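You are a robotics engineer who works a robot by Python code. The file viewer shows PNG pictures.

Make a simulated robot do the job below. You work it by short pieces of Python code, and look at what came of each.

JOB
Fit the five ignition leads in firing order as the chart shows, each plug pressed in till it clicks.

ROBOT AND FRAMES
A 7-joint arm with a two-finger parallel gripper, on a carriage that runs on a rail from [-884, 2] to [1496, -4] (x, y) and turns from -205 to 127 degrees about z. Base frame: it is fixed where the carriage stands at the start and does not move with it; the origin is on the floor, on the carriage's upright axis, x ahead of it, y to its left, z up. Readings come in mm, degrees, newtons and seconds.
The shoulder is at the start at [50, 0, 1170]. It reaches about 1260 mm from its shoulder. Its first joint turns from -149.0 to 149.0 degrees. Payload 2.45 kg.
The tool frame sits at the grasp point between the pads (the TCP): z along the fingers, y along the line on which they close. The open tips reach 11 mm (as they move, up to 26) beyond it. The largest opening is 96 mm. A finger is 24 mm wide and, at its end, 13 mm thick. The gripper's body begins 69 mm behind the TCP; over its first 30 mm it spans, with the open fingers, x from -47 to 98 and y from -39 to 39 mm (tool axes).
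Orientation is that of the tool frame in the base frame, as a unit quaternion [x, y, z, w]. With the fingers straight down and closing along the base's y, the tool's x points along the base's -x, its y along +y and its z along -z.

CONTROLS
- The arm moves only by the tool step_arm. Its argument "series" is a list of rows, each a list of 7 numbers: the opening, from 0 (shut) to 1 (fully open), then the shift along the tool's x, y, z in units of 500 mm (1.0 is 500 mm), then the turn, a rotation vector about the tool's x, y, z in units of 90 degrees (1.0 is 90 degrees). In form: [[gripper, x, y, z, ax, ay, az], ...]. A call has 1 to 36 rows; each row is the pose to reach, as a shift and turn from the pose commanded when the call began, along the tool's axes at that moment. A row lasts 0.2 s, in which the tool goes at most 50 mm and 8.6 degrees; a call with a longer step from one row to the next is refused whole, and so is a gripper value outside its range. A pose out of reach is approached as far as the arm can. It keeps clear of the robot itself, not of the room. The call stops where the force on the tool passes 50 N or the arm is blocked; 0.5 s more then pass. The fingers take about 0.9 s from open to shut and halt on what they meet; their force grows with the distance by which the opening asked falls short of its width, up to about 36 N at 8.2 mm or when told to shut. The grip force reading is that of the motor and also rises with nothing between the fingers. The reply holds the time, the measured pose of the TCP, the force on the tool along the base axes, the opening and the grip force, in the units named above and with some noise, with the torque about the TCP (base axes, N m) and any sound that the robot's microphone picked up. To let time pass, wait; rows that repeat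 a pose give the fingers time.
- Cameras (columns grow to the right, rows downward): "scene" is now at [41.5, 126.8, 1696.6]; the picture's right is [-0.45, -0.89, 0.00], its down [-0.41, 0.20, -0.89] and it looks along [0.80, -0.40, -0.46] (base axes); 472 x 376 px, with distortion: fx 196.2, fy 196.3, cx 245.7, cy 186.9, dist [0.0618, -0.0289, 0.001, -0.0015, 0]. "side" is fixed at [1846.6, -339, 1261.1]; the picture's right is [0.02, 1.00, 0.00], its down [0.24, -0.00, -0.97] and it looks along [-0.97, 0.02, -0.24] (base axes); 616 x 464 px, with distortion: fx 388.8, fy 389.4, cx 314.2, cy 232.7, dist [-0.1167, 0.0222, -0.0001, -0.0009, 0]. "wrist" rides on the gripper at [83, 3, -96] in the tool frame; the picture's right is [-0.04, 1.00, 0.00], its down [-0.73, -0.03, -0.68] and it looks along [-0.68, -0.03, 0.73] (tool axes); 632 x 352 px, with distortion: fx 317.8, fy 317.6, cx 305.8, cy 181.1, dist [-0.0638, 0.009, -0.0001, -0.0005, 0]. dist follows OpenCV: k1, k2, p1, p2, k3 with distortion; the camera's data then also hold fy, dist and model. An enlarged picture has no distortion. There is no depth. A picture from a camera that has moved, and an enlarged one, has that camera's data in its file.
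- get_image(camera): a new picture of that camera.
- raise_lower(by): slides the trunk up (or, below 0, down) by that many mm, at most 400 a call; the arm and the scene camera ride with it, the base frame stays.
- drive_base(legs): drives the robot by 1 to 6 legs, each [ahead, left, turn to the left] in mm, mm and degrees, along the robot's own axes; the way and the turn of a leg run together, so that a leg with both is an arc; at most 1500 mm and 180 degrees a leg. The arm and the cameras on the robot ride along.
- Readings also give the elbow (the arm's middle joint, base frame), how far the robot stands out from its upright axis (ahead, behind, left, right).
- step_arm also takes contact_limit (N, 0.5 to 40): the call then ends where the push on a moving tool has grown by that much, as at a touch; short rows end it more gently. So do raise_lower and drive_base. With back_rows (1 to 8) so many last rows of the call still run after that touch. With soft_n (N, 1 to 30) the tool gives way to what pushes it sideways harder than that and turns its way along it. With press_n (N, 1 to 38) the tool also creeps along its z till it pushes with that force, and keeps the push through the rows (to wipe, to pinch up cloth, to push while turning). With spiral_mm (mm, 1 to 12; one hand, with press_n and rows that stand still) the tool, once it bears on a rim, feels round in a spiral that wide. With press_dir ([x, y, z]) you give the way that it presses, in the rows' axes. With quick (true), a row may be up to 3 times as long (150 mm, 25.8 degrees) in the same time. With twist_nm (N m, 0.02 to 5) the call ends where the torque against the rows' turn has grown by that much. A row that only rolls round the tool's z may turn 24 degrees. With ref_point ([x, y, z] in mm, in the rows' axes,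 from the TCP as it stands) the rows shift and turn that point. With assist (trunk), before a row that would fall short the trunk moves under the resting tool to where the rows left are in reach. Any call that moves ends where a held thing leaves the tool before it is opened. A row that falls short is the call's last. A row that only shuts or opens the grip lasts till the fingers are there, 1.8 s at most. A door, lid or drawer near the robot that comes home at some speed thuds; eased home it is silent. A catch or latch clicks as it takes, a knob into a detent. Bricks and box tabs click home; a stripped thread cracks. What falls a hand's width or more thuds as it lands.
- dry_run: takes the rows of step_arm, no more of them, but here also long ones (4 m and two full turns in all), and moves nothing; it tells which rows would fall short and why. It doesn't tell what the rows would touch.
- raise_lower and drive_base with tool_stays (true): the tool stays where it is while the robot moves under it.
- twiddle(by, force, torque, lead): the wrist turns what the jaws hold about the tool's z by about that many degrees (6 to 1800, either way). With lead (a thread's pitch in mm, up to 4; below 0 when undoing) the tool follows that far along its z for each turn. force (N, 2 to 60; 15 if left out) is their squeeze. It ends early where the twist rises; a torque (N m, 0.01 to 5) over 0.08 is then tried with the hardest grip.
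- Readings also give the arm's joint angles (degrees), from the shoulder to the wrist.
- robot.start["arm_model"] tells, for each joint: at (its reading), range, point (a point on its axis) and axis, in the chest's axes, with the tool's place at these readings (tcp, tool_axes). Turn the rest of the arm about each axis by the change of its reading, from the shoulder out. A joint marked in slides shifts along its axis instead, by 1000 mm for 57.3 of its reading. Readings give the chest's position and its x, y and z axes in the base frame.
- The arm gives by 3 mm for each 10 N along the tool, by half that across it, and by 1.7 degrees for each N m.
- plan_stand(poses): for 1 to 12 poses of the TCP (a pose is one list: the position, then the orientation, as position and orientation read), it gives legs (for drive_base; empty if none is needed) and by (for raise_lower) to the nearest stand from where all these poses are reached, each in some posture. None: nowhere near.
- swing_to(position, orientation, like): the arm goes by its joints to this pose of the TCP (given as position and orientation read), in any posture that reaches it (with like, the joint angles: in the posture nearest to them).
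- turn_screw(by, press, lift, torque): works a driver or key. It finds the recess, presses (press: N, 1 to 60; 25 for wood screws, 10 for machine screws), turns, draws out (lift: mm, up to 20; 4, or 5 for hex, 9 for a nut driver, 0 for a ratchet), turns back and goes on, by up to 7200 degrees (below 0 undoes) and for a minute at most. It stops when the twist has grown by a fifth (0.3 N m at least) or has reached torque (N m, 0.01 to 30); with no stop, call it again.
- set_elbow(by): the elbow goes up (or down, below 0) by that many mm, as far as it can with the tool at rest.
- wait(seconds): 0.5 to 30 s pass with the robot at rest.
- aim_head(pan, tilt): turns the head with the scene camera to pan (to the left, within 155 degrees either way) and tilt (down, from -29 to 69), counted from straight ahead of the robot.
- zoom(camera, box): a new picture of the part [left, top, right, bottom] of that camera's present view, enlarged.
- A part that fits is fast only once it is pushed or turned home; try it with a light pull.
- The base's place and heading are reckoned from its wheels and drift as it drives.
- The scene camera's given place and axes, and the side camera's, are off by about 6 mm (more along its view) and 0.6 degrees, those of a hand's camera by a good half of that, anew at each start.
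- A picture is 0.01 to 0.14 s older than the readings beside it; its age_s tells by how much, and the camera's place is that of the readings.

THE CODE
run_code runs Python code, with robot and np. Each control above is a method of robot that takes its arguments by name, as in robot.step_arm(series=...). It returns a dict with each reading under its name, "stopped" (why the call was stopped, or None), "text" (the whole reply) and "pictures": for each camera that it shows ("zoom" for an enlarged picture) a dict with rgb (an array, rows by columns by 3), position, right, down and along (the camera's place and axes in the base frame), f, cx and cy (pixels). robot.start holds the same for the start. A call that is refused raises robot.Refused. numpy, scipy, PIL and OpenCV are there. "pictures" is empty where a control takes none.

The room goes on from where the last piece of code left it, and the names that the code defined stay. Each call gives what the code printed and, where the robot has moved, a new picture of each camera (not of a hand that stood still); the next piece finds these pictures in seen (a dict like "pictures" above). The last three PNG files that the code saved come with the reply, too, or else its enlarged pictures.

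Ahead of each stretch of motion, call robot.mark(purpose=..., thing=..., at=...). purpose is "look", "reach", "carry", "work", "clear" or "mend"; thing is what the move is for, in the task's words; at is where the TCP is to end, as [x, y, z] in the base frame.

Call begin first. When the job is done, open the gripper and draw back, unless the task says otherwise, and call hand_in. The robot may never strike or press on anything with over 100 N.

Request:
begin()

```text
The code runs in /workdir/runs/start0.
t: 0.0
position: [879.4, 246.2, 1246.6]
orientation: [0.001, 1.0, 0.0, 0.0]
force: [-0.1, 0.4, -0.1]
moment: [0.0, -0.02, 0.02]
width: 96.3
finger_force: 0.1
joint angles: [-16.6, 108.7, 13.0, 13.0, 0.0, -108.7, 16.6]
elbow: [788.1, 218.0, 1431.1]
trunk travel left (down, up): [-675.0, 35.0]
robot x, y, heading: [0.3, 1.1, 0.2]
stands out: [1706.0, 1095.0, 316.0, 218.0]
chest position: [-0.1, 0.2, 1170.3]
chest axes: [[1.0, 0.0, 0.0], [0.0, 1.0, 0.0], [0.0, 0.0, 1.0]]
head pan, tilt: [-26.5, 27.2]
at 0 s; pictures: scene, wrist, side
```

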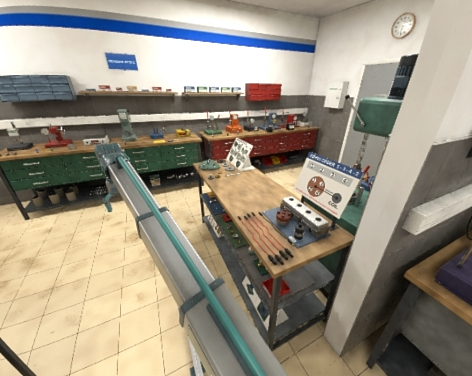

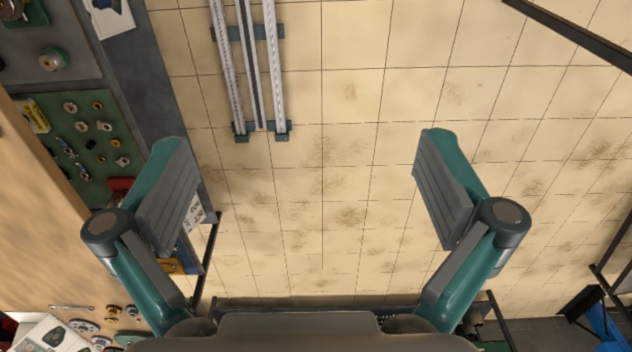

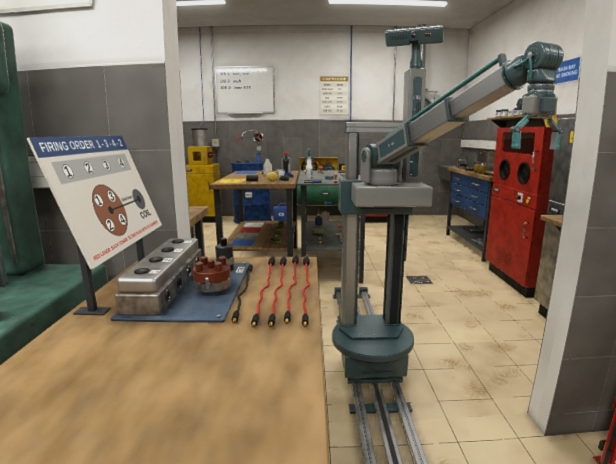

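```python
import json
print(robot.start.keys())
print(robot.start['arm_model'])
for k,v in robot.start['pictures'].items():
    print(k,{a:b for a,b in v.items() if a!='rgb'})
z1=robot.zoom(camera='scene',box=[290,145,375,225])
z2=robot.zoom(camera='scene',box=[230,190,335,275])
z3=robot.zoom(camera='side',box=[20,125,170,275])
print(z1['text'])
```

```text
dict_keys(['stopped', 'text', 't', 'position', 'orientation', 'force', 'moment', 'width', 'finger_force', 'joint angles', 'elbow', 'trunk travel left (down, up)', 'robot x, y, heading', 'stands out', 'chest position', 'chest axes', 'head pan, tilt', 'pictures', 'arm_model'])
{'at': [-16.58, 108.74, 13.0, 13.0, -0.01, -108.74, 16.58], 'range': [[-147.0, 147.0], [38.0, 138.0], [0.0, 17.0], [0.0, 17.0], [-164.0, 164.0], [-115.0, 115.0], [-172.0, 172.0]], 'point': [[50.0, 0.0, -130.0], [50.0, 0.0, 0.0], [564.5, 153.2, 182.1], [788.5, 219.9, 261.4], [788.5, 219.9, 261.4], [879.3, 246.9, 293.6], [879.3, 246.9, 228.6]], 'axis': [[0.0, 0.0, -1.0], [0.2853, -0.9584, 0.0], [0.9076, 0.2702, 0.3213], [0.9076, 0.2702, 0.3213], [0.9076, 0.2702, 0.3213], [0.2853, -0.9584, 0.0001], [0.0, -0.0001, -1.0]], 'slides': [False, False, True, True, False, False, False], 'tcp': [879.3, 246.9, 77.0], 'tool_axes': [[-1.0, 0.0, 0.0], [0.0, 1.0, -0.0001], [0.0, -0.0001, -1.0]]}
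scene {'position': array([  41.5,  126.8, 1696.6]), 'right': array([-0.4469, -0.8946,  0.    ]), 'down': array([-0.4095,  0.2046, -0.8891]), 'along': array([ 0.7953, -0.3973, -0.4578]), 'f': 196.2, 'cx': 245.7, 'cy': 186.9, 'fy': 196.3, 'dist': array([ 0.0618, -0.0289,  0.001 , -0.0015,  0.    ]), 'model': 'radial', 'age_s': 0.023}
wrist {'position': array([ 795.2,  251. , 1345.2]), 'right': array([ 4.030e-02,  9.992e-01, -1.000e-04]), 'down': array([ 0.7333, -0.0296,  0.6794]), 'along': array([ 0.6787, -0.0274, -0.7338]), 'f': 317.8, 'cx': 305.8, 'cy': 181.1, 'fy': 317.6, 'dist': array([-0.0638,  0.009 , -0.0001, -0.0005,  0.    ]), 'model': 'radial', 'age_s': 0.03}
side {'position': array([1846.6, -339. , 1261.1]), 'right': array([0.0176, 0.9998, 0.    ]), 'down': array([ 0.2362, -0.0041, -0.9717]), 'along': array([-0.9716,  0.0171, -0.2362]), 'f': 388.8, 'cx': 314.2, 'cy': 232.7, 'fy': 389.4, 'dist': array([-1.167e-01,  2.220e-02, -1.000e-04, -9.000e-04,  0.000e+00]), 'model': 'radial', 'age_s': 0.033}
4.73 times; it has an f, cx and cy of its own
at 0 s; pictures: 002_zoom.png, 003_zoom.png, 004_zoom.png
```

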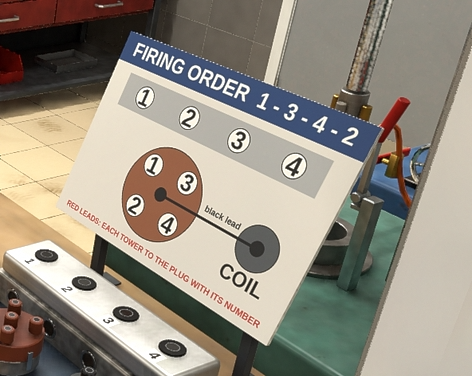

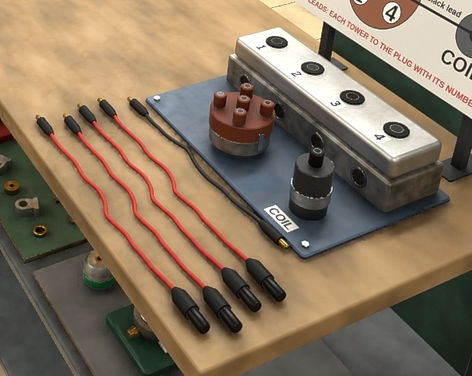

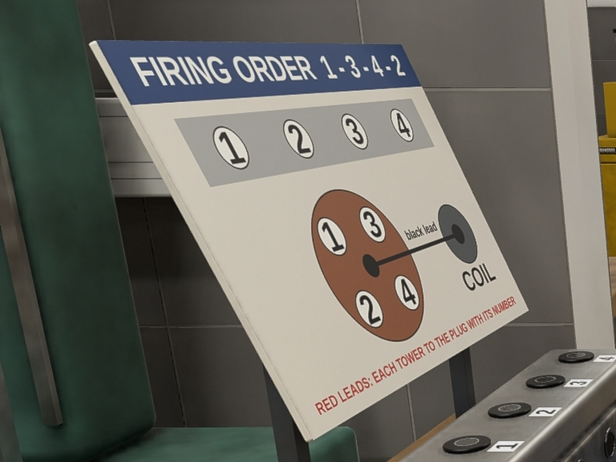

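```python
z4=robot.zoom(camera='side',box=[100,225,260,335])
z5=robot.zoom(camera='side',box=[220,245,325,335])
z6=robot.zoom(camera='scene',box=[265,195,335,251])
for z in (z4,z5,z6): print({a:b for a,b in z['pictures']['zoom'].items() if a!='rgb'}, z['pictures']['zoom']['rgb'].shape)
```

```text
{'position': array([1846.6, -339. , 1261.1]), 'right': array([0.0176, 0.9998, 0.    ]), 'down': array([ 0.2362, -0.0041, -0.9717]), 'along': array([-0.9716,  0.0171, -0.2362]), 'f': 1414.3, 'cx': 813.4, 'cy': 51.2, 'age_s': 0.033} (462, 616, 3)
{'position': array([1846.6, -339. , 1261.1]), 'right': array([0.0176, 0.9998, 0.    ]), 'down': array([ 0.2362, -0.0041, -0.9717]), 'along': array([-0.9716,  0.0171, -0.2362]), 'f': 1965.0, 'cx': 521.9, 'cy': -62.2, 'age_s': 0.033} (462, 616, 3)
{'position': array([  41.5,  126.8, 1696.6]), 'right': array([-0.4469, -0.8946,  0.    ]), 'down': array([-0.4095,  0.2046, -0.8891]), 'along': array([ 0.7953, -0.3973, -0.4578]), 'f': 1326.9, 'cx': -128.3, 'cy': -53.8, 'age_s': 0.023} (376, 472, 3)
at 0 s; pictures: 005_zoom.png, 006_zoom.png, 007_zoom.png
```

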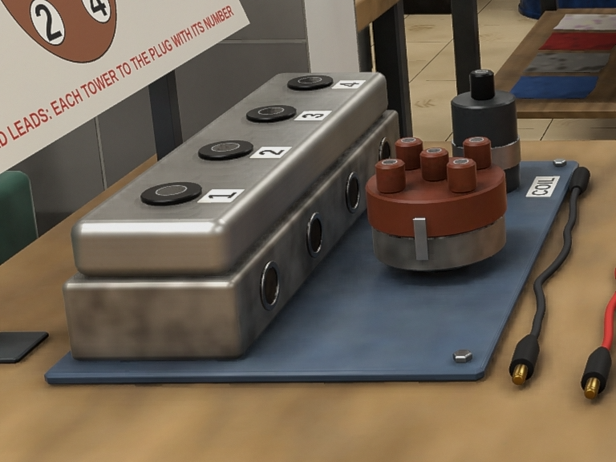

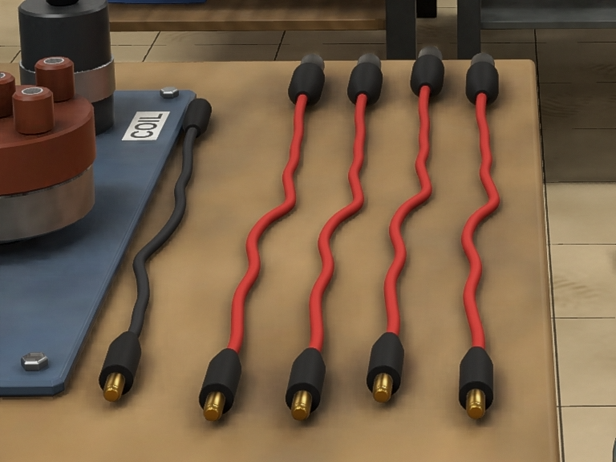

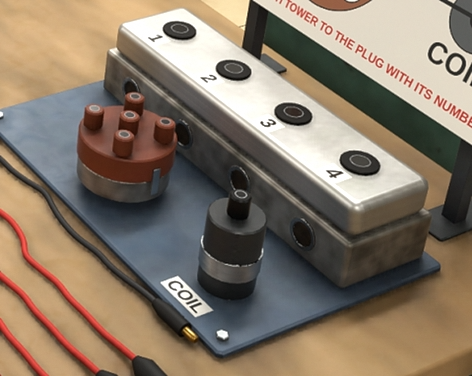

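```python
import cv2
from PIL import Image
from scipy.spatial.transform import Rotation as Rot
np.set_printoptions(precision=2,suppress=True,linewidth=150)
def P(z): 
    p=z['pictures']; return p['zoom'] if 'zoom' in p else list(p.values())[0]
def ray(c,u,v):
    if 'dist' in c and c.get('dist') is not None:
        K=np.array([[c['f'],0,c['cx']],[0,c.get('fy',c['f']),c['cy']],[0,0,1]])
        x,y=cv2.undistortPoints(np.array([[[u,v]]],float),K,np.array(c['dist']))[0,0]
    else:
        x,y=(u-c['cx'])/c['f'],(v-c['cy'])/c['f']
    d=np.array(c['right'])*x+np.array(c['down'])*y+np.array(c['along'])
    return np.array(c['position'],float),d/np.linalg.norm(d)
def proj(c,p):
    q=np.array(p,float)-c['position']
    x,y,z=q@c['right'],q@c['down'],q@c['along']
    x/=z;y/=z
    if 'dist' in c and c.get('dist') is not None:
        k1,k2,p1,p2,k3=c['dist'];r2=x*x+y*y;f=1+k1*r2+k2*r2*r2+k3*r2**3
        x,y=x*f+2*p1*x*y+p2*(r2+2*x*x),y*f+p1*(r2+2*y*y)+2*p2*x*y
    return np.array([c['f']*x+c['cx'],c.get('fy',c['f'])*y+c['cy']])
def tri(*obs):
    A=np.zeros((3,3));b=np.zeros(3);rs=[]
    for c,u,v in obs:
        o,d=ray(c,u,v);M=np.eye(3)-np.outer(d,d);A+=M;b+=M@o;rs.append((o,M))
    p=np.linalg.solve(A,b)
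    return p,np.array([np.linalg.norm(M@(p-o)) for o,M in rs])
def onz(c,u,v,z):
    o,d=ray(c,u,v);return o+d*(z-o[2])/d[2]
S2,S6,D4,D5=P(z2),P(z6),P(z4),P(z5)
pairs={'p1':((S6,180,29),(D4,171,190)),'p2':((S6,234,68),(D4,225,148)),'p3':((S6,294,111),(D4,270,111)),'p4':((S6,361,160),(D4,310,80)),
'coil':((S6,241,194),(D4,482,72)),'tc':((S6,130,114),(D4,434,151)),
't_xp_ym':((S6,135,97),(D4,390,162)),'t_xp_yp':((S6,94,108),(D4,461,161)),'t_xm_ym':((S6,167,122),(D4,408,141)),'t_xm_yp':((S6,125,134),(D4,477,140)),
'bolt1':((S6,222,334),(D4,560,161)),'bolt2':((S2,157,98),(D4,462,354)),
'k_tip':((S2,130,99),(D5,112,394)),'r1':((S2,99,100),(D5,213,413)),'r2':((S2,80,105),(D5,301,412)),'r3':((S2,65,115),(D5,382,394)),'r4':((S2,37,116),(D5,477,410)),
'b1':((S2,279,297),(D5,312,56)),'b2':((S2,254,306),(D5,369,56)),'b3':((S2,235,327),(D5,430,50)),'b4':((S2,202,328),(D5,483,56))}
for k,o in pairs.items(): print(k,*tri(*o))
z7=robot.zoom(camera='scene',box=[258,240,305,275])
z8=robot.zoom(camera='scene',box=[232,203,275,237])
z9=robot.zoom(camera='side',box=[185,238,260,298])
```

```text
p1 [ 996.6  -725.24  963.48] [3.88 3.88]
p2 [ 908.94 -725.32  963.46] [3.71 3.71]
p3 [ 820.85 -725.39  964.37] [3.97 3.97]
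p4 [ 731.81 -724.59  964.78] [4.02 4.02]
coil [ 734.42 -584.79  971.95] [3.76 3.76]
tc [ 895.76 -585.63  956.83] [3.37 3.37]
t_xp_ym [ 919.28 -609.56  956.14] [3.94 3.94]
t_xp_yp [ 920.29 -560.76  957.  ] [3.99 3.99]
t_xm_ym [ 869.64 -610.55  956.02] [3.48 3.48]
t_xm_yp [ 870.24 -561.02  956.89] [3.34 3.34]
bolt1 [ 679.47 -533.48  877.97] [4.6 4.6]
bolt2 [1050.69 -535.35  876.5 ] [4.18 4.18]
k_tip [1073.8  -497.56  871.32] [3.62 3.62]
r1 [1093.36 -451.1   871.87] [4.35 4.35]
r2 [1093.1  -415.18  872.5 ] [3.37 3.37]
r3 [1078.54 -381.53  872.98] [3.89 3.89]
r4 [1094.94 -340.52  873.61] [4.3 4.3]
b1 [ 621.01 -447.72  880.56] [7.4 7.4]
b2 [ 622.24 -411.    881.28] [6.78 6.78]
b3 [ 606.69 -372.03  880.83] [6.39 6.39]
b4 [ 621.96 -336.85  881.36] [6.56 6.56]
at 0 s; pictures: 008_zoom.png, 009_zoom.png, 010_zoom.png
```

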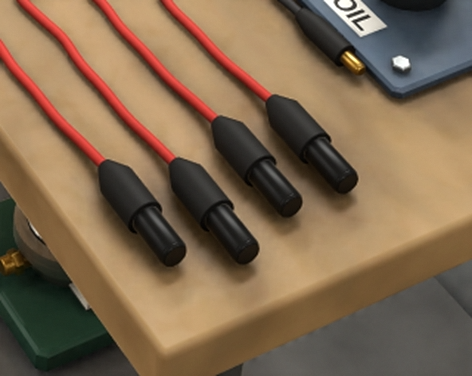

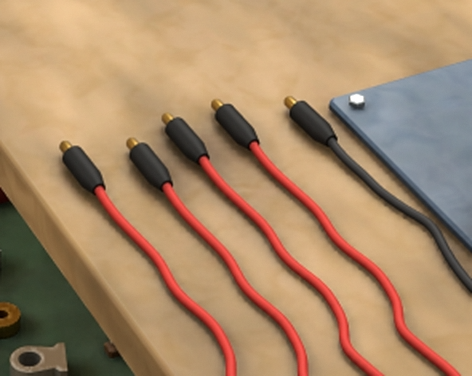

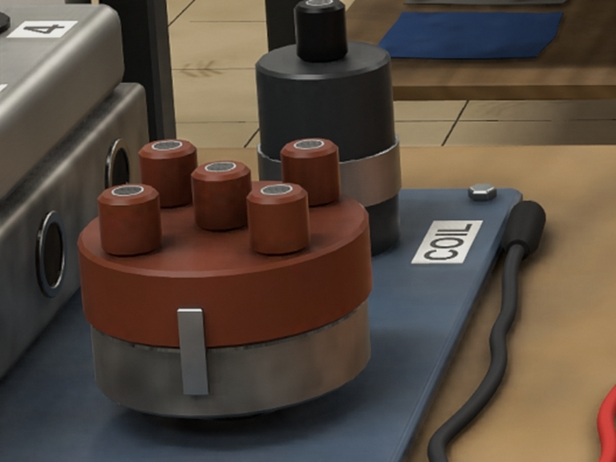

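```python
g1=robot.zoom(camera='side',box=[490,35,600,160])
g2=robot.zoom(camera='scene',box=[80,135,145,220])
g3=robot.zoom(camera='wrist',box=[360,110,560,270])
```

```text
at 0 s; pictures: 011_zoom.png, 012_zoom.png, 013_zoom.png
```

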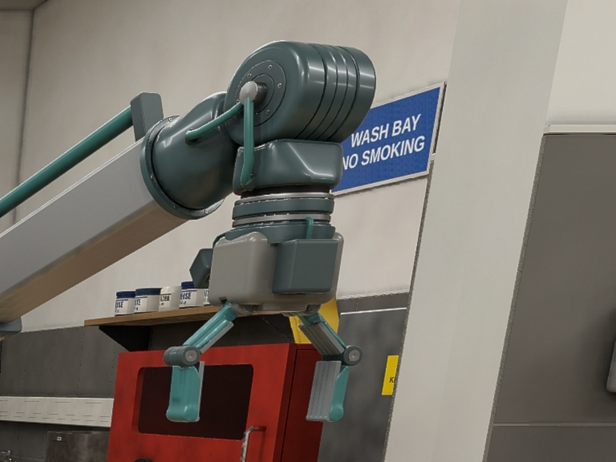

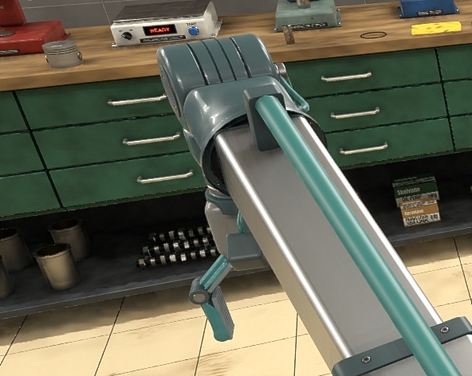

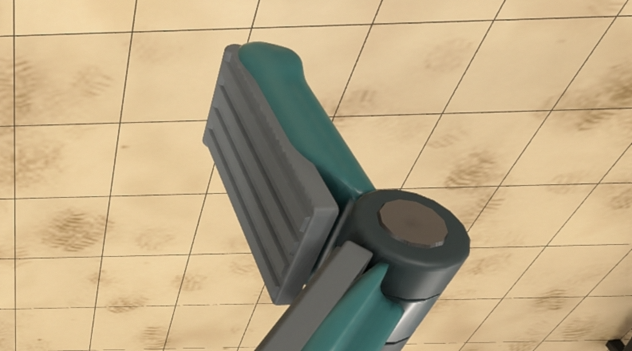

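```python
def pose(r):
    return np.array(r['position'],float),Rot.from_quat(r['orientation']).as_matrix()
def totool(c,r):
    p,R=pose(r); d=dict(c)
    d['position']=R.T@(np.array(c['position'])-p)
    for k in('right','down','along'): d[k]=R.T@np.array(c[k])
    return d
G3=totool(P(g3),robot.start)
print(G3['position'],G3['right'],G3['down'],G3['along'])
def onplane(c,u,v,n,dd):
    o,d=ray(c,u,v);n=np.array(n,float);return o+d*(dd-o@n)/(d@n)
for uv in [(224,48),(203,141),(275,302),(315,209)]:
    print(uv,onplane(G3,*uv,[0,1,0],48.15))
for uv in [(412,222),(470,245),(300,58)]:
    print(uv,onplane(G3,*uv,[1,0,0],12))
G1=totool(P(g1),robot.start)
for uv in [(167,420),(198,421),(200,362),(307,419),(320,360),(165,356),(361,355),(208,303),(343,240),(273,292),(333,290),(190,275),(205,250),(228,100),(375,85),(300,42),(240,190),(340,180)]:
    print(uv,onplane(G1,*uv,[-0.85,-0.52,0],0))
am=robot.start['arm_model']
def fk(q):
    p=np.array(am['tcp'],float);R=np.array(am['tool_axes'],float).T
    for i in reversed(range(7)):
        d=q[i]-am['at'][i];ax=np.array(am['axis'][i],float);ax/=np.linalg.norm(ax)
        if am['slides'][i]: p=p+ax*d*1000/57.3
        else:
            Q=Rot.from_rotvec(ax*np.radians(d)).as_matrix();o=np.array(am['point'][i])
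            p=o+Q@(p-o);R=Q@R
    return p,R
print(fk([0,90,0,0,0,0,0]))
print(fk([0,90,0,0,0,-90,0]))
```

```text
[ 84.21   4.63 -98.6 ] [-0.04  1.    0.  ] [-0.73 -0.03 -0.68] [-0.68 -0.03  0.73]
(224, 48) [11.76 48.15  7.87]
(203, 141) [-10.78  48.15   6.72]
(275, 302) [ -6.59  48.15 -36.66]
(315, 209) [ 14.83  48.15 -36.3 ]
(412, 222) [ 12.    62.25 -36.66]
(470, 245) [ 12.    67.91 -40.97]
(300, 58) [12.   60.79  3.49]
(167, 420) [ 30.59 -49.99   2.06]
(198, 421) [ 19.39 -31.69   2.63]
(200, 362) [ 21.33 -34.86 -41.5 ]
(307, 419) [-17.9   29.25   0.56]
(320, 360) [-19.31  31.56 -41.85]
(165, 356) [ 34.11 -55.76 -46.33]
(361, 355) [-32.24  52.7  -44.99]
(208, 303) [ 21.13 -34.55 -84.71]
(343, 240) [ -20.98   34.29 -125.12]
(273, 292) [ -0.59   0.96 -91.01]
(333, 290) [-20.16  32.95 -90.9 ]
(190, 275) [  28.68  -46.88 -105.57]
(205, 250) [  24.5   -40.05 -123.12]
(228, 100) [  23.04  -37.66 -227.06]
(375, 85) [ -23.73   38.79 -227.02]
(300, 42) [   1.79   -2.93 -260.67]
(240, 190) [  15.1   -24.67 -164.1 ]
(340, 180) [ -17.21   28.13 -166.04]
(array([726.58,   0.02,   0.03]), array([[-0.,  0.,  1.],
       [ 0.,  1., -0.],
       [-1.,  0., -0.]]))
(array([ 509.97,    0.04, -216.57]), array([[-1., -0., -0.],
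       [-0.,  1.,  0.],
       [ 0.,  0., -1.]]))
at 0 s; pictures: none, as the robot has not moved
```

```python
def Rt(psi,tilt):
    "psi: heading of camera side; tilt: lean of the fingers from straight down toward psi"
    h=np.array([np.cos(np.radians(psi)),np.sin(np.radians(psi)),0]);t=np.radians(tilt);Z=np.array([0,0,1.])
    z=h*np.sin(t)-Z*np.cos(t);x=h*np.cos(t)+Z*np.sin(t)
    return np.column_stack([x,np.cross(z,x),z])
def ik(p,R,xc,hd=0,zc=1170,yc=0):
    B=Rot.from_euler('z',hd,degrees=True).as_matrix()
    w=B.T@(p-216.6*R[:,2]-np.array([xc,yc,zc]))-np.array([50,0,0]);R=B.T@R
    L=np.linalg.norm(w);az=np.arctan2(w[1],w[0]);el=np.arcsin(w[2]/L)
    A=(Rot.from_euler('z',az)*Rot.from_euler('y',-el)).as_matrix()
    R0=np.array([[0,0,1],[0,1,0],[-1,0,0.]])
    M=A.T@R@R0.T
    a,b,c=Rot.from_matrix(M).as_euler('XYX',degrees=True)
    return np.array([-np.degrees(az),90+np.degrees(el),L,a,-b,c])
print(ik(*pose(robot.start),0))
TH=38
def key(xc,hd=0,zc=1170):
    out={}
    for n,g,psi,tl in [('pin r1',(1068,-451,871),0,90-TH),('pin r4',(1068,-340,871),0,90-TH),('pin r4 hi',(1068,-340,1000),0,90-TH),('tw1 +y',(919,-610,975),90,-TH),('tw2 +y',(920,-561,975),90,-TH),('tw1 +x',(919,-610,975),0,-TH),
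        ('boot r1',(665,-448,873),180,90-TH),('boot r4',(665,-337,873),180,90-TH),('boot r4 hi',(665,-337,1000),180,90-TH),('p1',(997,-725,982),180,-TH),('p4',(732,-725,982),180,-TH),('p2 diag',(909,-725,982),145,-TH),('p2 diag+',(909,-725,982),43,-TH),('coil',(734,-585,990),135,-TH)]:
        R=Rt(psi,tl);p=np.array(g)-15*R[:,2]
        print('  %-10s'%n,ik(p,R,xc,hd,zc))
for xc in (350,430,500):
    print(xc);key(xc)
```

```text
[ -16.53  108.72  913.5     0.   -108.72   16.65]
350
  pin r1     [ 42.89  76.72 680.86  48.98 -45.3  111.28]
  pin r4     [ 35.    75.22 613.    46.39 -38.63 117.32]
  pin r4 hi  [ 35.    87.35 593.35  37.68 -47.68 129.2 ]
  tw1 +y     [ 42.01  88.97 698.56 -30.38 -64.78  55.21]
  tw2 +y     [ 38.82  88.93 667.55 -31.57 -66.38  58.23]
  tw1 +x     [  42.68   89.2   899.97  -27.72 -116.21  130.93]
  boot r1    [  45.03   76.3   651.77  -37.37 -113.28  -48.44]
  boot r4    [  36.98   74.59  581.1   -31.93 -116.31  -40.31]
  boot r4 hi [  36.98   87.2   560.87  -36.28 -126.77  -48.6 ]
  p1         [ 57.92  89.63 855.66  33.58 -70.61 -63.93]
  p4         [ 75.36  89.58 749.35  37.13 -80.71 -78.62]
  p2 diag    [ 58.63  89.58 753.38  17.47 -55.26 -29.19]
  p2 diag+   [ 45.67  89.64 877.62 -37.99 -90.54  91.27]
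  coil       [ 64.28  90.27 537.4   14.42 -54.73 -23.86]
430
  pin r1     [ 48.04  75.54 626.33  51.59 -48.4  105.66]
  pin r4     [ 39.98  73.53 551.81  50.37 -41.1  110.39]
  pin r4 hi  [ 39.98  87.03 529.89  40.94 -50.59 123.85]
  tw1 +y     [ 46.8   88.88 641.37 -28.41 -62.35  50.6 ]
  tw2 +y     [ 43.56  88.82 607.31 -29.8  -63.87  53.8 ]
  tw1 +x     [  46.37   89.15  842.91  -29.29 -114.4   127.38]
  boot r1    [  50.64   75.08  599.67  -40.1  -108.93  -52.17]
  boot r4    [  42.52   72.79  521.99  -35.02 -111.88  -44.09]
  boot r4 hi [  42.52   86.85  499.38  -39.48 -123.1   -53.67]
  p1         [ 62.69  89.61 815.99  34.83 -73.27 -68.09]
  p4         [ 81.42  89.57 733.23  37.71 -84.39 -83.48]
  p2 diag    [ 64.11  89.56 715.    20.91 -57.05 -35.43]
  p2 diag+   [ 49.65  89.62 823.71 -37.98 -88.07  88.15]
  coil       [ 72.44  90.28 507.83  19.74 -57.15 -33.27]
500
  pin r1     [ 53.35  74.45 583.46  53.55 -51.82 100.46]
  pin r4     [ 45.38  71.87 502.62  53.65 -44.14 103.77]
  pin r4 hi  [ 45.38  86.72 478.44  43.9  -54.   118.54]
  tw1 +y     [ 51.71  88.8  595.64 -26.13 -60.02  45.66]
  tw2 +y     [ 48.51  88.72 558.68 -27.68 -61.4   48.97]
  tw1 +x     [  50.01   89.1   796.23  -30.71 -112.53  123.96]
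  boot r1    [  56.41   73.98  559.51  -42.67 -104.42  -55.77]
  boot r4    [  48.56   71.04  475.31  -38.16 -107.05  -47.87]
  boot r4 hi [  48.56   86.51  450.37  -42.43 -118.89  -58.72]
  p1         [ 67.22  89.6  786.33  35.83 -75.89 -71.93]
  p4         [ 86.89  89.57 726.09  37.97 -87.74 -87.81]
  p2 diag    [ 69.37  89.54 687.33  23.91 -59.04 -41.17]
  p2 diag+   [ 53.57  89.6  780.22 -37.84 -85.64  85.06]
  coil       [ 80.25  90.29 491.27  24.2  -60.08 -41.75]
at 0 s; pictures: none, as the robot has not moved
```

```python
gl=robot.zoom(camera='wrist',box=[70,115,270,275])
c1=robot.zoom(camera='side',box=[20,125,200,325])
c2=robot.zoom(camera='scene',box=[280,145,380,240])
```

```text
at 0 s; pictures: 014_zoom.png, 015_zoom.png, 016_zoom.png
```

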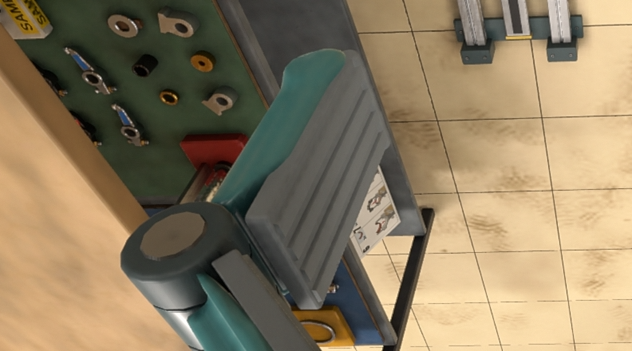

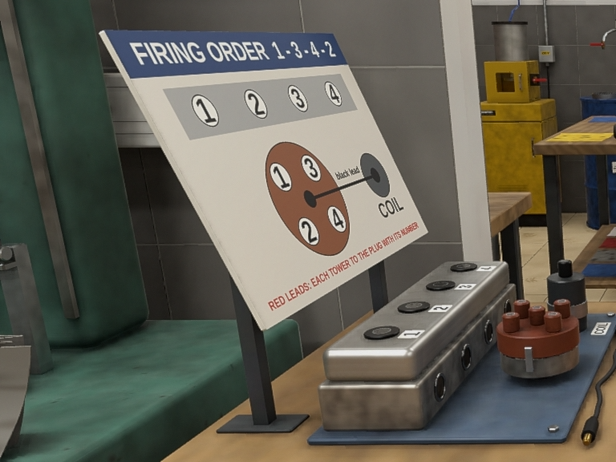

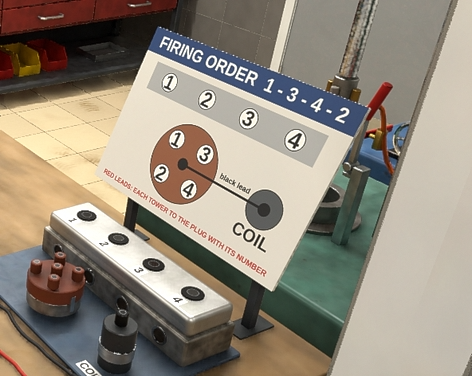

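```python
C1,C2=P(c1),P(c2)
for n,a,b in [('TL',(104,31),(159,27)),('TR',(331,33),(372,108)),('BL',(263,329),(96,192)),('BR',(428,231),(274,290))]:
    print(n,*tri((C1,*a),(C2,*b)))
GL=totool(P(gl),robot.start)
for uv in [(358,55),(389,144),(316,308),(268,225)]:
    print(uv,onplane(GL,*uv,[0,1,0],-48.15))
print(onplane(GL,173,237,[1,0,0],12),onplane(G3,412,222,[1,0,0],12))
robot.mark(purpose='reach',thing='first red lead (drive alongside the bench)',at=[1359,246,1247])
r=robot.drive_base(legs=[[480,0,0]])
print(r['text'])
```

```text
TL [1073.09 -906.15 1271.85] [2.35 2.35]
TR [ 651.6  -906.98 1274.09] [4.82 4.82]
BL [1058.98 -803.42  975.71] [18.64 18.64]
BR [ 651.96 -799.84  996.31] [3.9 3.9]
(358, 55) [  9.8  -48.15   9.79]
(389, 144) [-13.57 -48.15   9.35]
(316, 308) [ -9.22 -48.15 -35.42]
(268, 225) [ 11.59 -48.15 -35.17]
[ 12.   -60.91 -37.34] [ 12.    62.25 -36.66]
t: 3.1
position: [1355.5, 250.0, 1246.3]
orientation: [-0.004, 1.0, 0.0, 0.0]
force: [0.4, -0.3, 0.3]
moment: [0.02, 0.02, 0.0]
width: 96.3
finger_force: 0.1
joint angles: [-16.6, 108.7, 13.0, 13.0, 0.0, -108.7, 16.6]
elbow: [1264.7, 225.3, 1428.8]
trunk travel left (down, up): [-675.0, 35.0]
robot x, y, heading: [477.6, -5.8, 0.4]
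stands out: [1228.0, 1574.0, 316.0, 219.0]
chest position: [478.2, -2.5, 1170.1]
chest axes: [[1.0, 0.007, -0.0001], [-0.007, 1.0, 0.0002], [0.0001, -0.0002, 1.0]]
head pan, tilt: [-26.5, 27.2]
at 3 s; pictures: scene, wrist, side
```

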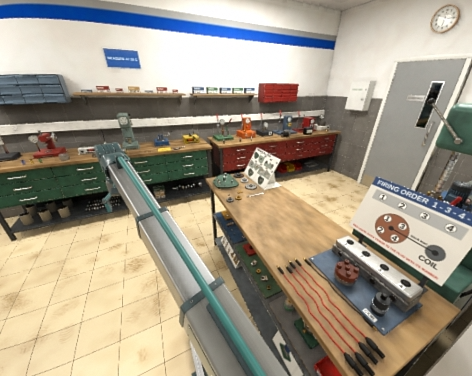

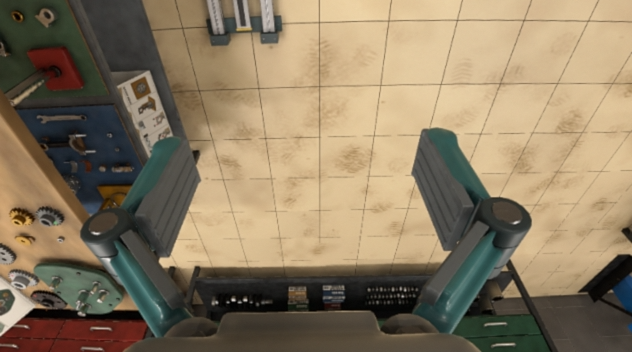

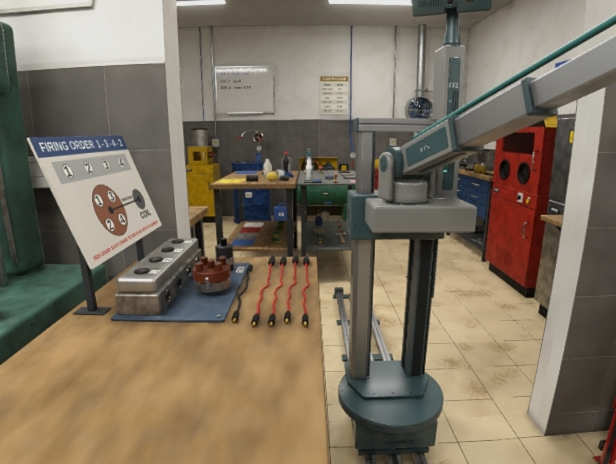

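```python
robot.mark(purpose='look',thing='leads, distributor and plugs',at=[1355,250,1246])
r=robot.aim_head(pan=-62,tilt=46)
print(r['text'])
sc=robot.get_image(camera='scene');SC=P(sc)
def zbox(cam,c,p,half):
    u,v=proj(c,p);H,W=c['rgb'].shape[:2];hw=half;hh=half*H/W
    u=min(max(u,hw),W-hw);v=min(max(v,hh),H-hh)
    return P(robot.zoom(camera=cam,box=[float(u-hw),float(v-hh),float(u+hw),float(v+hh)]))
A1=zbox('scene',SC,(870,-650,960),45)
A2=zbox('scene',SC,(1040,-430,870),39)
A3=zbox('scene',SC,(690,-430,870),39)
```

```text
t: 4.6
position: [1355.7, 250.3, 1246.4]
orientation: [-0.004, 1.0, 0.0, 0.0]
force: [0.2, 0.1, 0.3]
moment: [0.03, -0.01, -0.01]
width: 96.3
finger_force: 0.1
joint angles: [-16.6, 108.7, 13.0, 13.0, 0.0, -108.7, 16.6]
elbow: [1264.0, 225.5, 1430.4]
trunk travel left (down, up): [-675.0, 35.0]
robot x, y, heading: [477.9, -5.8, 0.4]
stands out: [1228.0, 1574.0, 316.0, 219.0]
chest position: [478.4, -2.3, 1170.1]
chest axes: [[1.0, 0.0071, 0.0], [-0.0071, 1.0, 0.0], [0.0, 0.0, 1.0]]
head pan, tilt: [-61.9, 46.0]
at 5 s; pictures: scene, wrist, side, 021_zoom.png, 022_zoom.png, 023_zoom.png
```

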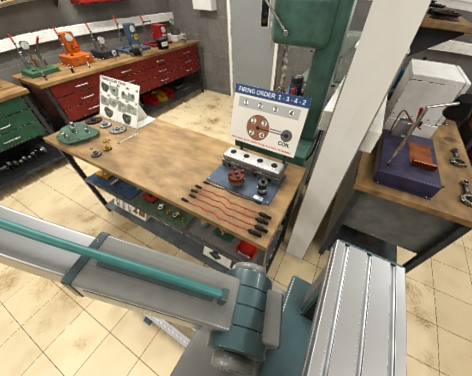

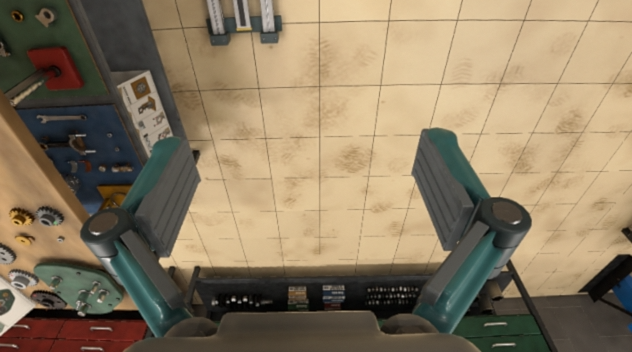

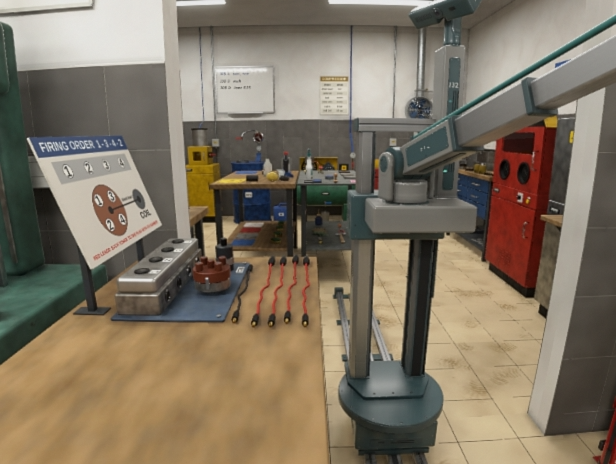

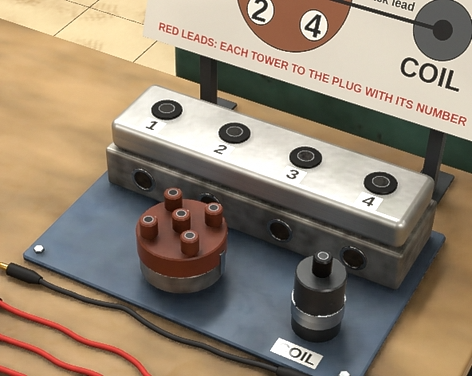

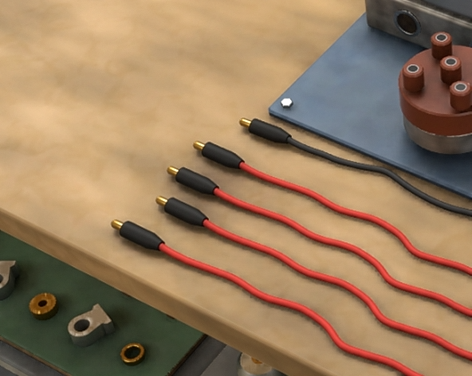

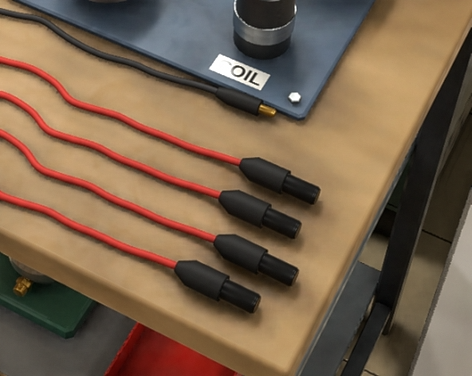

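```python
from scipy.interpolate import PchipInterpolator, CubicSpline
last=r
def pt(R):
    "psi, tilt of an orientation"
    y=R[:,1];h=np.array([y[1],-y[0],0]);h=-h/np.linalg.norm(h)
    return np.degrees(np.arctan2(h[1],h[0])),np.degrees(np.arctan2(R[:,2]@h,-R[2,2]))
print(pt(Rt(30,20)),pt(pose(last)[1]))
def rows_of(poses,base=None):
    p0,R0=pose(last) if base is None else base
    out=[]
    for p,R,g in poses:
        out.append([float(np.clip(g/96.,0,1))]+list(map(float,R0.T@(p-p0)/500))+list(map(float,Rot.from_matrix(R0.T@R).as_rotvec(degrees=True)/90)))
    return out
from scipy.spatial.transform import RotationSpline
def plan(wps,g0,vmax=40,wmax=7.2,ease=2.5,base=None):
    "wps: (tcp, R, opening mm); smooth path through them"
    p0,R0=pose(last) if base is None else base
    ps=[p0]+[np.array(w[0],float) for w in wps];Rs=[R0]+[w[1] for w in wps];gs=[g0]+[w[2] for w in wps]
    s=[0]
    for i in range(1,len(ps)):
        s.append(s[-1]+max(np.linalg.norm(ps[i]-ps[i-1])/vmax,np.degrees(Rot.from_matrix(Rs[i-1].T@Rs[i]).magnitude())/wmax,0.05))
    fp=PchipInterpolator(s,np.array(ps));fg=PchipInterpolator(s,gs)
    # rotation: pchip on (psi,tilt) plus small residual
    ang=[];res=[]
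    for R in Rs:
        a=np.array(pt(R))
        if a[0]<-90:a[0]+=360
        ang.append(a);res.append(Rot.from_matrix(Rt(*a).T@R).as_rotvec())
    fa=PchipInterpolator(s,np.array(ang));fr=PchipInterpolator(s,np.array(res))
    fR=lambda u:Rt(*fa(u))@Rot.from_rotvec(fr(u)).as_matrix()
    us=np.linspace(0,s[-1],400);PP=fp(us);RR=Rot.from_matrix(np.array([fR(u) for u in us]))
    ds=np.maximum(np.linalg.norm(np.diff(PP,axis=0),axis=1)/vmax,np.degrees((RR[:-1].inv()*RR[1:]).magnitude())/wmax)+1e-6
    S=np.r_[0,np.cumsum(ds)];T=S[-1]
    e=min(ease,T);n=int(np.ceil(T+e))
    tt=np.linspace(0,n,n*20+1);v=np.minimum(1,np.minimum(tt,n-tt)/max(e,1e-3));d=np.r_[0,np.cumsum((v[1:]+v[:-1])/2)];d=d/d[-1]*T
    uu=np.interp(d[20::20],S,us)
    return [(fp(u),fR(u),float(fg(u))) for u in uu]
XC,YC=478,-3
def chk(poses):
    Q=np.array([ik(p,R,XC,0.4,1170,YC) for p,R,g in poses]);print('n',len(poses),'min',Q.min(0),'max',Q.max(0))
gcmd=96
def brief(r):
    p,R=pose(r);print('t',r['t'],'tcp',p,'psi,tilt',np.array(pt(R)),'F',r['force'],'M',r['moment'],'w',r['width'],'ff',r['finger_force'],'stop',r['stopped'])
    for l in r['text'].split('\n'):
        if not l.startswith(('t:','position','orientation','force:','moment','width','finger_force','joint','elbow','trunk','robot x','stands','chest','head')): print('   ',l)
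def run(poses,**kw):
    global last,gcmd
    for i in range(0,len(poses),36):
        last=robot.step_arm(series=rows_of(poses[i:i+36]),**kw);gcmd=poses[min(i+35,len(poses)-1)][2]
        brief(last)
        if last['stopped']:break
    return last
def go(wps,vmax=40,wmax=7.2,ease=2.5,**kw):
    ps=plan(wps,gcmd,vmax,wmax,ease);chk(ps);return run(ps,**kw)
wp=[((1070,-420,1085),Rt(0,22),50)]
ps=plan(wp,96);chk(ps)
print(robot.dry_run(series=rows_of(ps))['text'])
# key poses
kp=[]
for g,psi,tl in [((1068,-451,871),0,52),((919,-610,975),90,-38),((665,-448,873),180,52),((997,-725,982),180,-38),((732,-725,982),180,-38),((665,-337,873),180,52)]:
    R=Rt(psi,tl);kp.append(list(np.array(g)-15*R[:,2])+list(Rot.from_matrix(R).as_quat()))
print(robot.plan_stand(poses=[[float(x) for x in k] for k in kp])['text'])
```

```text
(np.float64(29.999999999999993), np.float64(20.000000000000004)) (np.float64(-179.5416362084918), np.float64(0.0))
n 28 min [ -16.29  100.55  632.45    0.06 -111.49   17.66] max [ 42.56 108.69 910.45  16.27 -84.08 138.44]
would fall short: row 28 (row 28: joint 7 at its end (1 is at the shoulder); short by 2.0 mm and 46.0 degrees; another posture of the arm reaches the last pose; with assist the robot looks for a place from which the rows are in reach)
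legs: []
by: 0.0
at 5 s; pictures: scene, wrist, side
```

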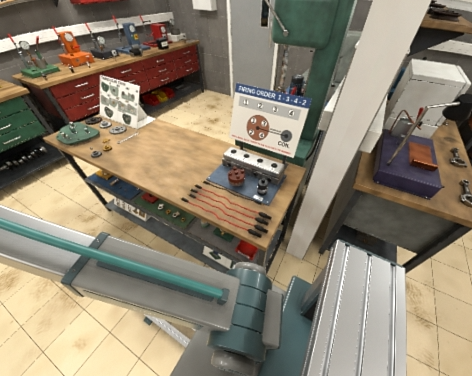

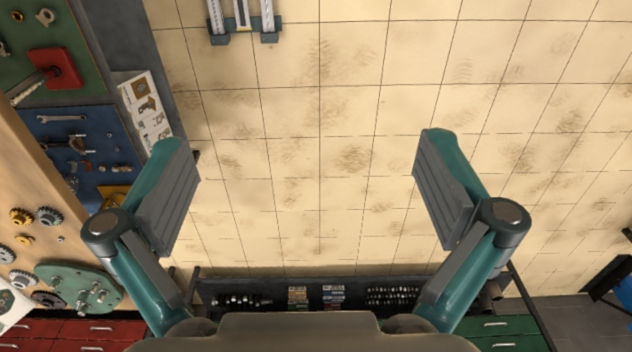

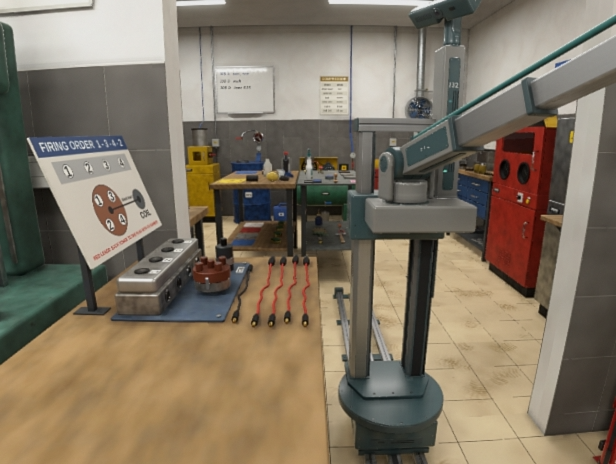

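```python
print(np.array(rows_of(ps))[-4:])
def rows_of(poses,base=None):
    p0,R0=pose(last) if base is None else base
    out=[];prev=np.zeros(3)
    for p,R,g in poses:
        v=Rot.from_matrix(R0.T@R).as_rotvec(degrees=True);n=np.linalg.norm(v)
        if n>1:
            v2=v*(n-360)/n
            if np.linalg.norm(v2-prev)<np.linalg.norm(v-prev):v=v2
        prev=v
        out.append([float(np.clip(g/96.,0,1))]+list(map(float,R0.T@(p-p0)/500))+list(map(float,v/90)))
    return out
wp=[((1070,-420,1085),Rt(6,22),50)]
ps=plan(wp,96);chk(ps)
print(robot.dry_run(series=rows_of(ps))['text'])
```

```text
[[ 0.55  0.54 -1.24  0.3  -0.33  0.03  1.84]
 [ 0.54  0.56 -1.29  0.31 -0.36  0.02  1.91]
 [ 0.52  0.58 -1.33  0.32 -0.38  0.    1.95]
 [ 0.52  0.58 -1.34  0.32  0.38  0.   -1.96]]
n 27 min [ -16.28  100.45  638.4     0.06 -111.6    17.66] max [ 43.11 108.69 910.31  17.16 -85.71 132.18]
every row is in reach
at 5 s; pictures: scene, wrist, side
```

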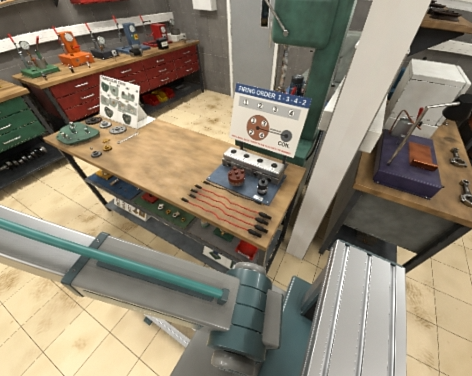

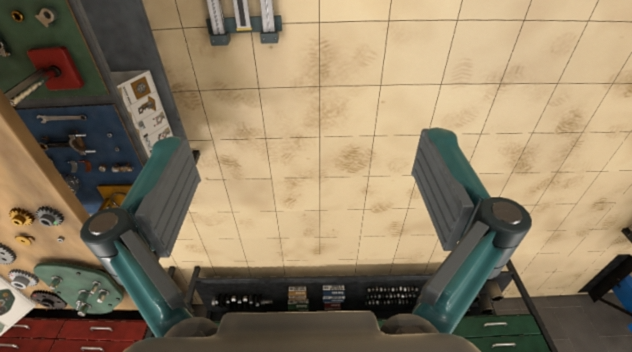

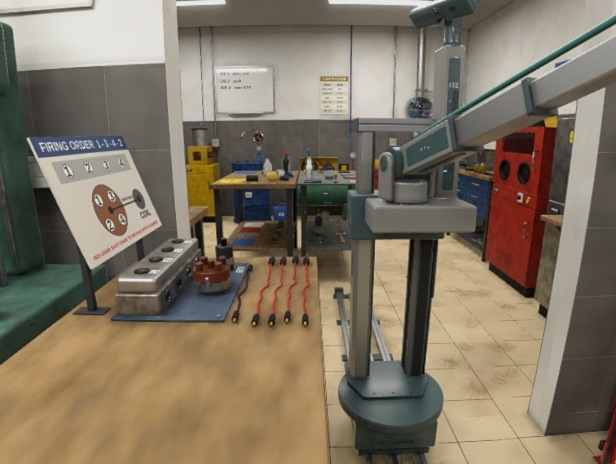

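```python
robot.mark(purpose='reach',thing='distributor plug of red lead 1',at=[1055,-451,890])
run(ps)
W1=P(robot.get_image(camera='wrist'));R1=last
print(last['joint angles'],last['chest position'])
W1a=zbox('wrist',W1,(895,-585,957),70)
W1b=zbox('wrist',W1,(1065,-430,871),110)
W1c=zbox('wrist',W1,(900,-725,963),110)
```

```text
t 10.4 tcp [1070.8 -417.9 1084.3] psi,tilt [ 5.98 22.06] F [-0.7, -0.2, -0.7] M [0.02, 0.03, 0.0] w 50.6 ff 0.0 stop None
[43.2, 100.4, 5.1, 5.1, 16.4, -85.7, 132.3] [478.3, -2.3, 1170.1]
at 10 s; pictures: scene, wrist, side, 032_zoom.png, 033_zoom.png, 034_zoom.png
```

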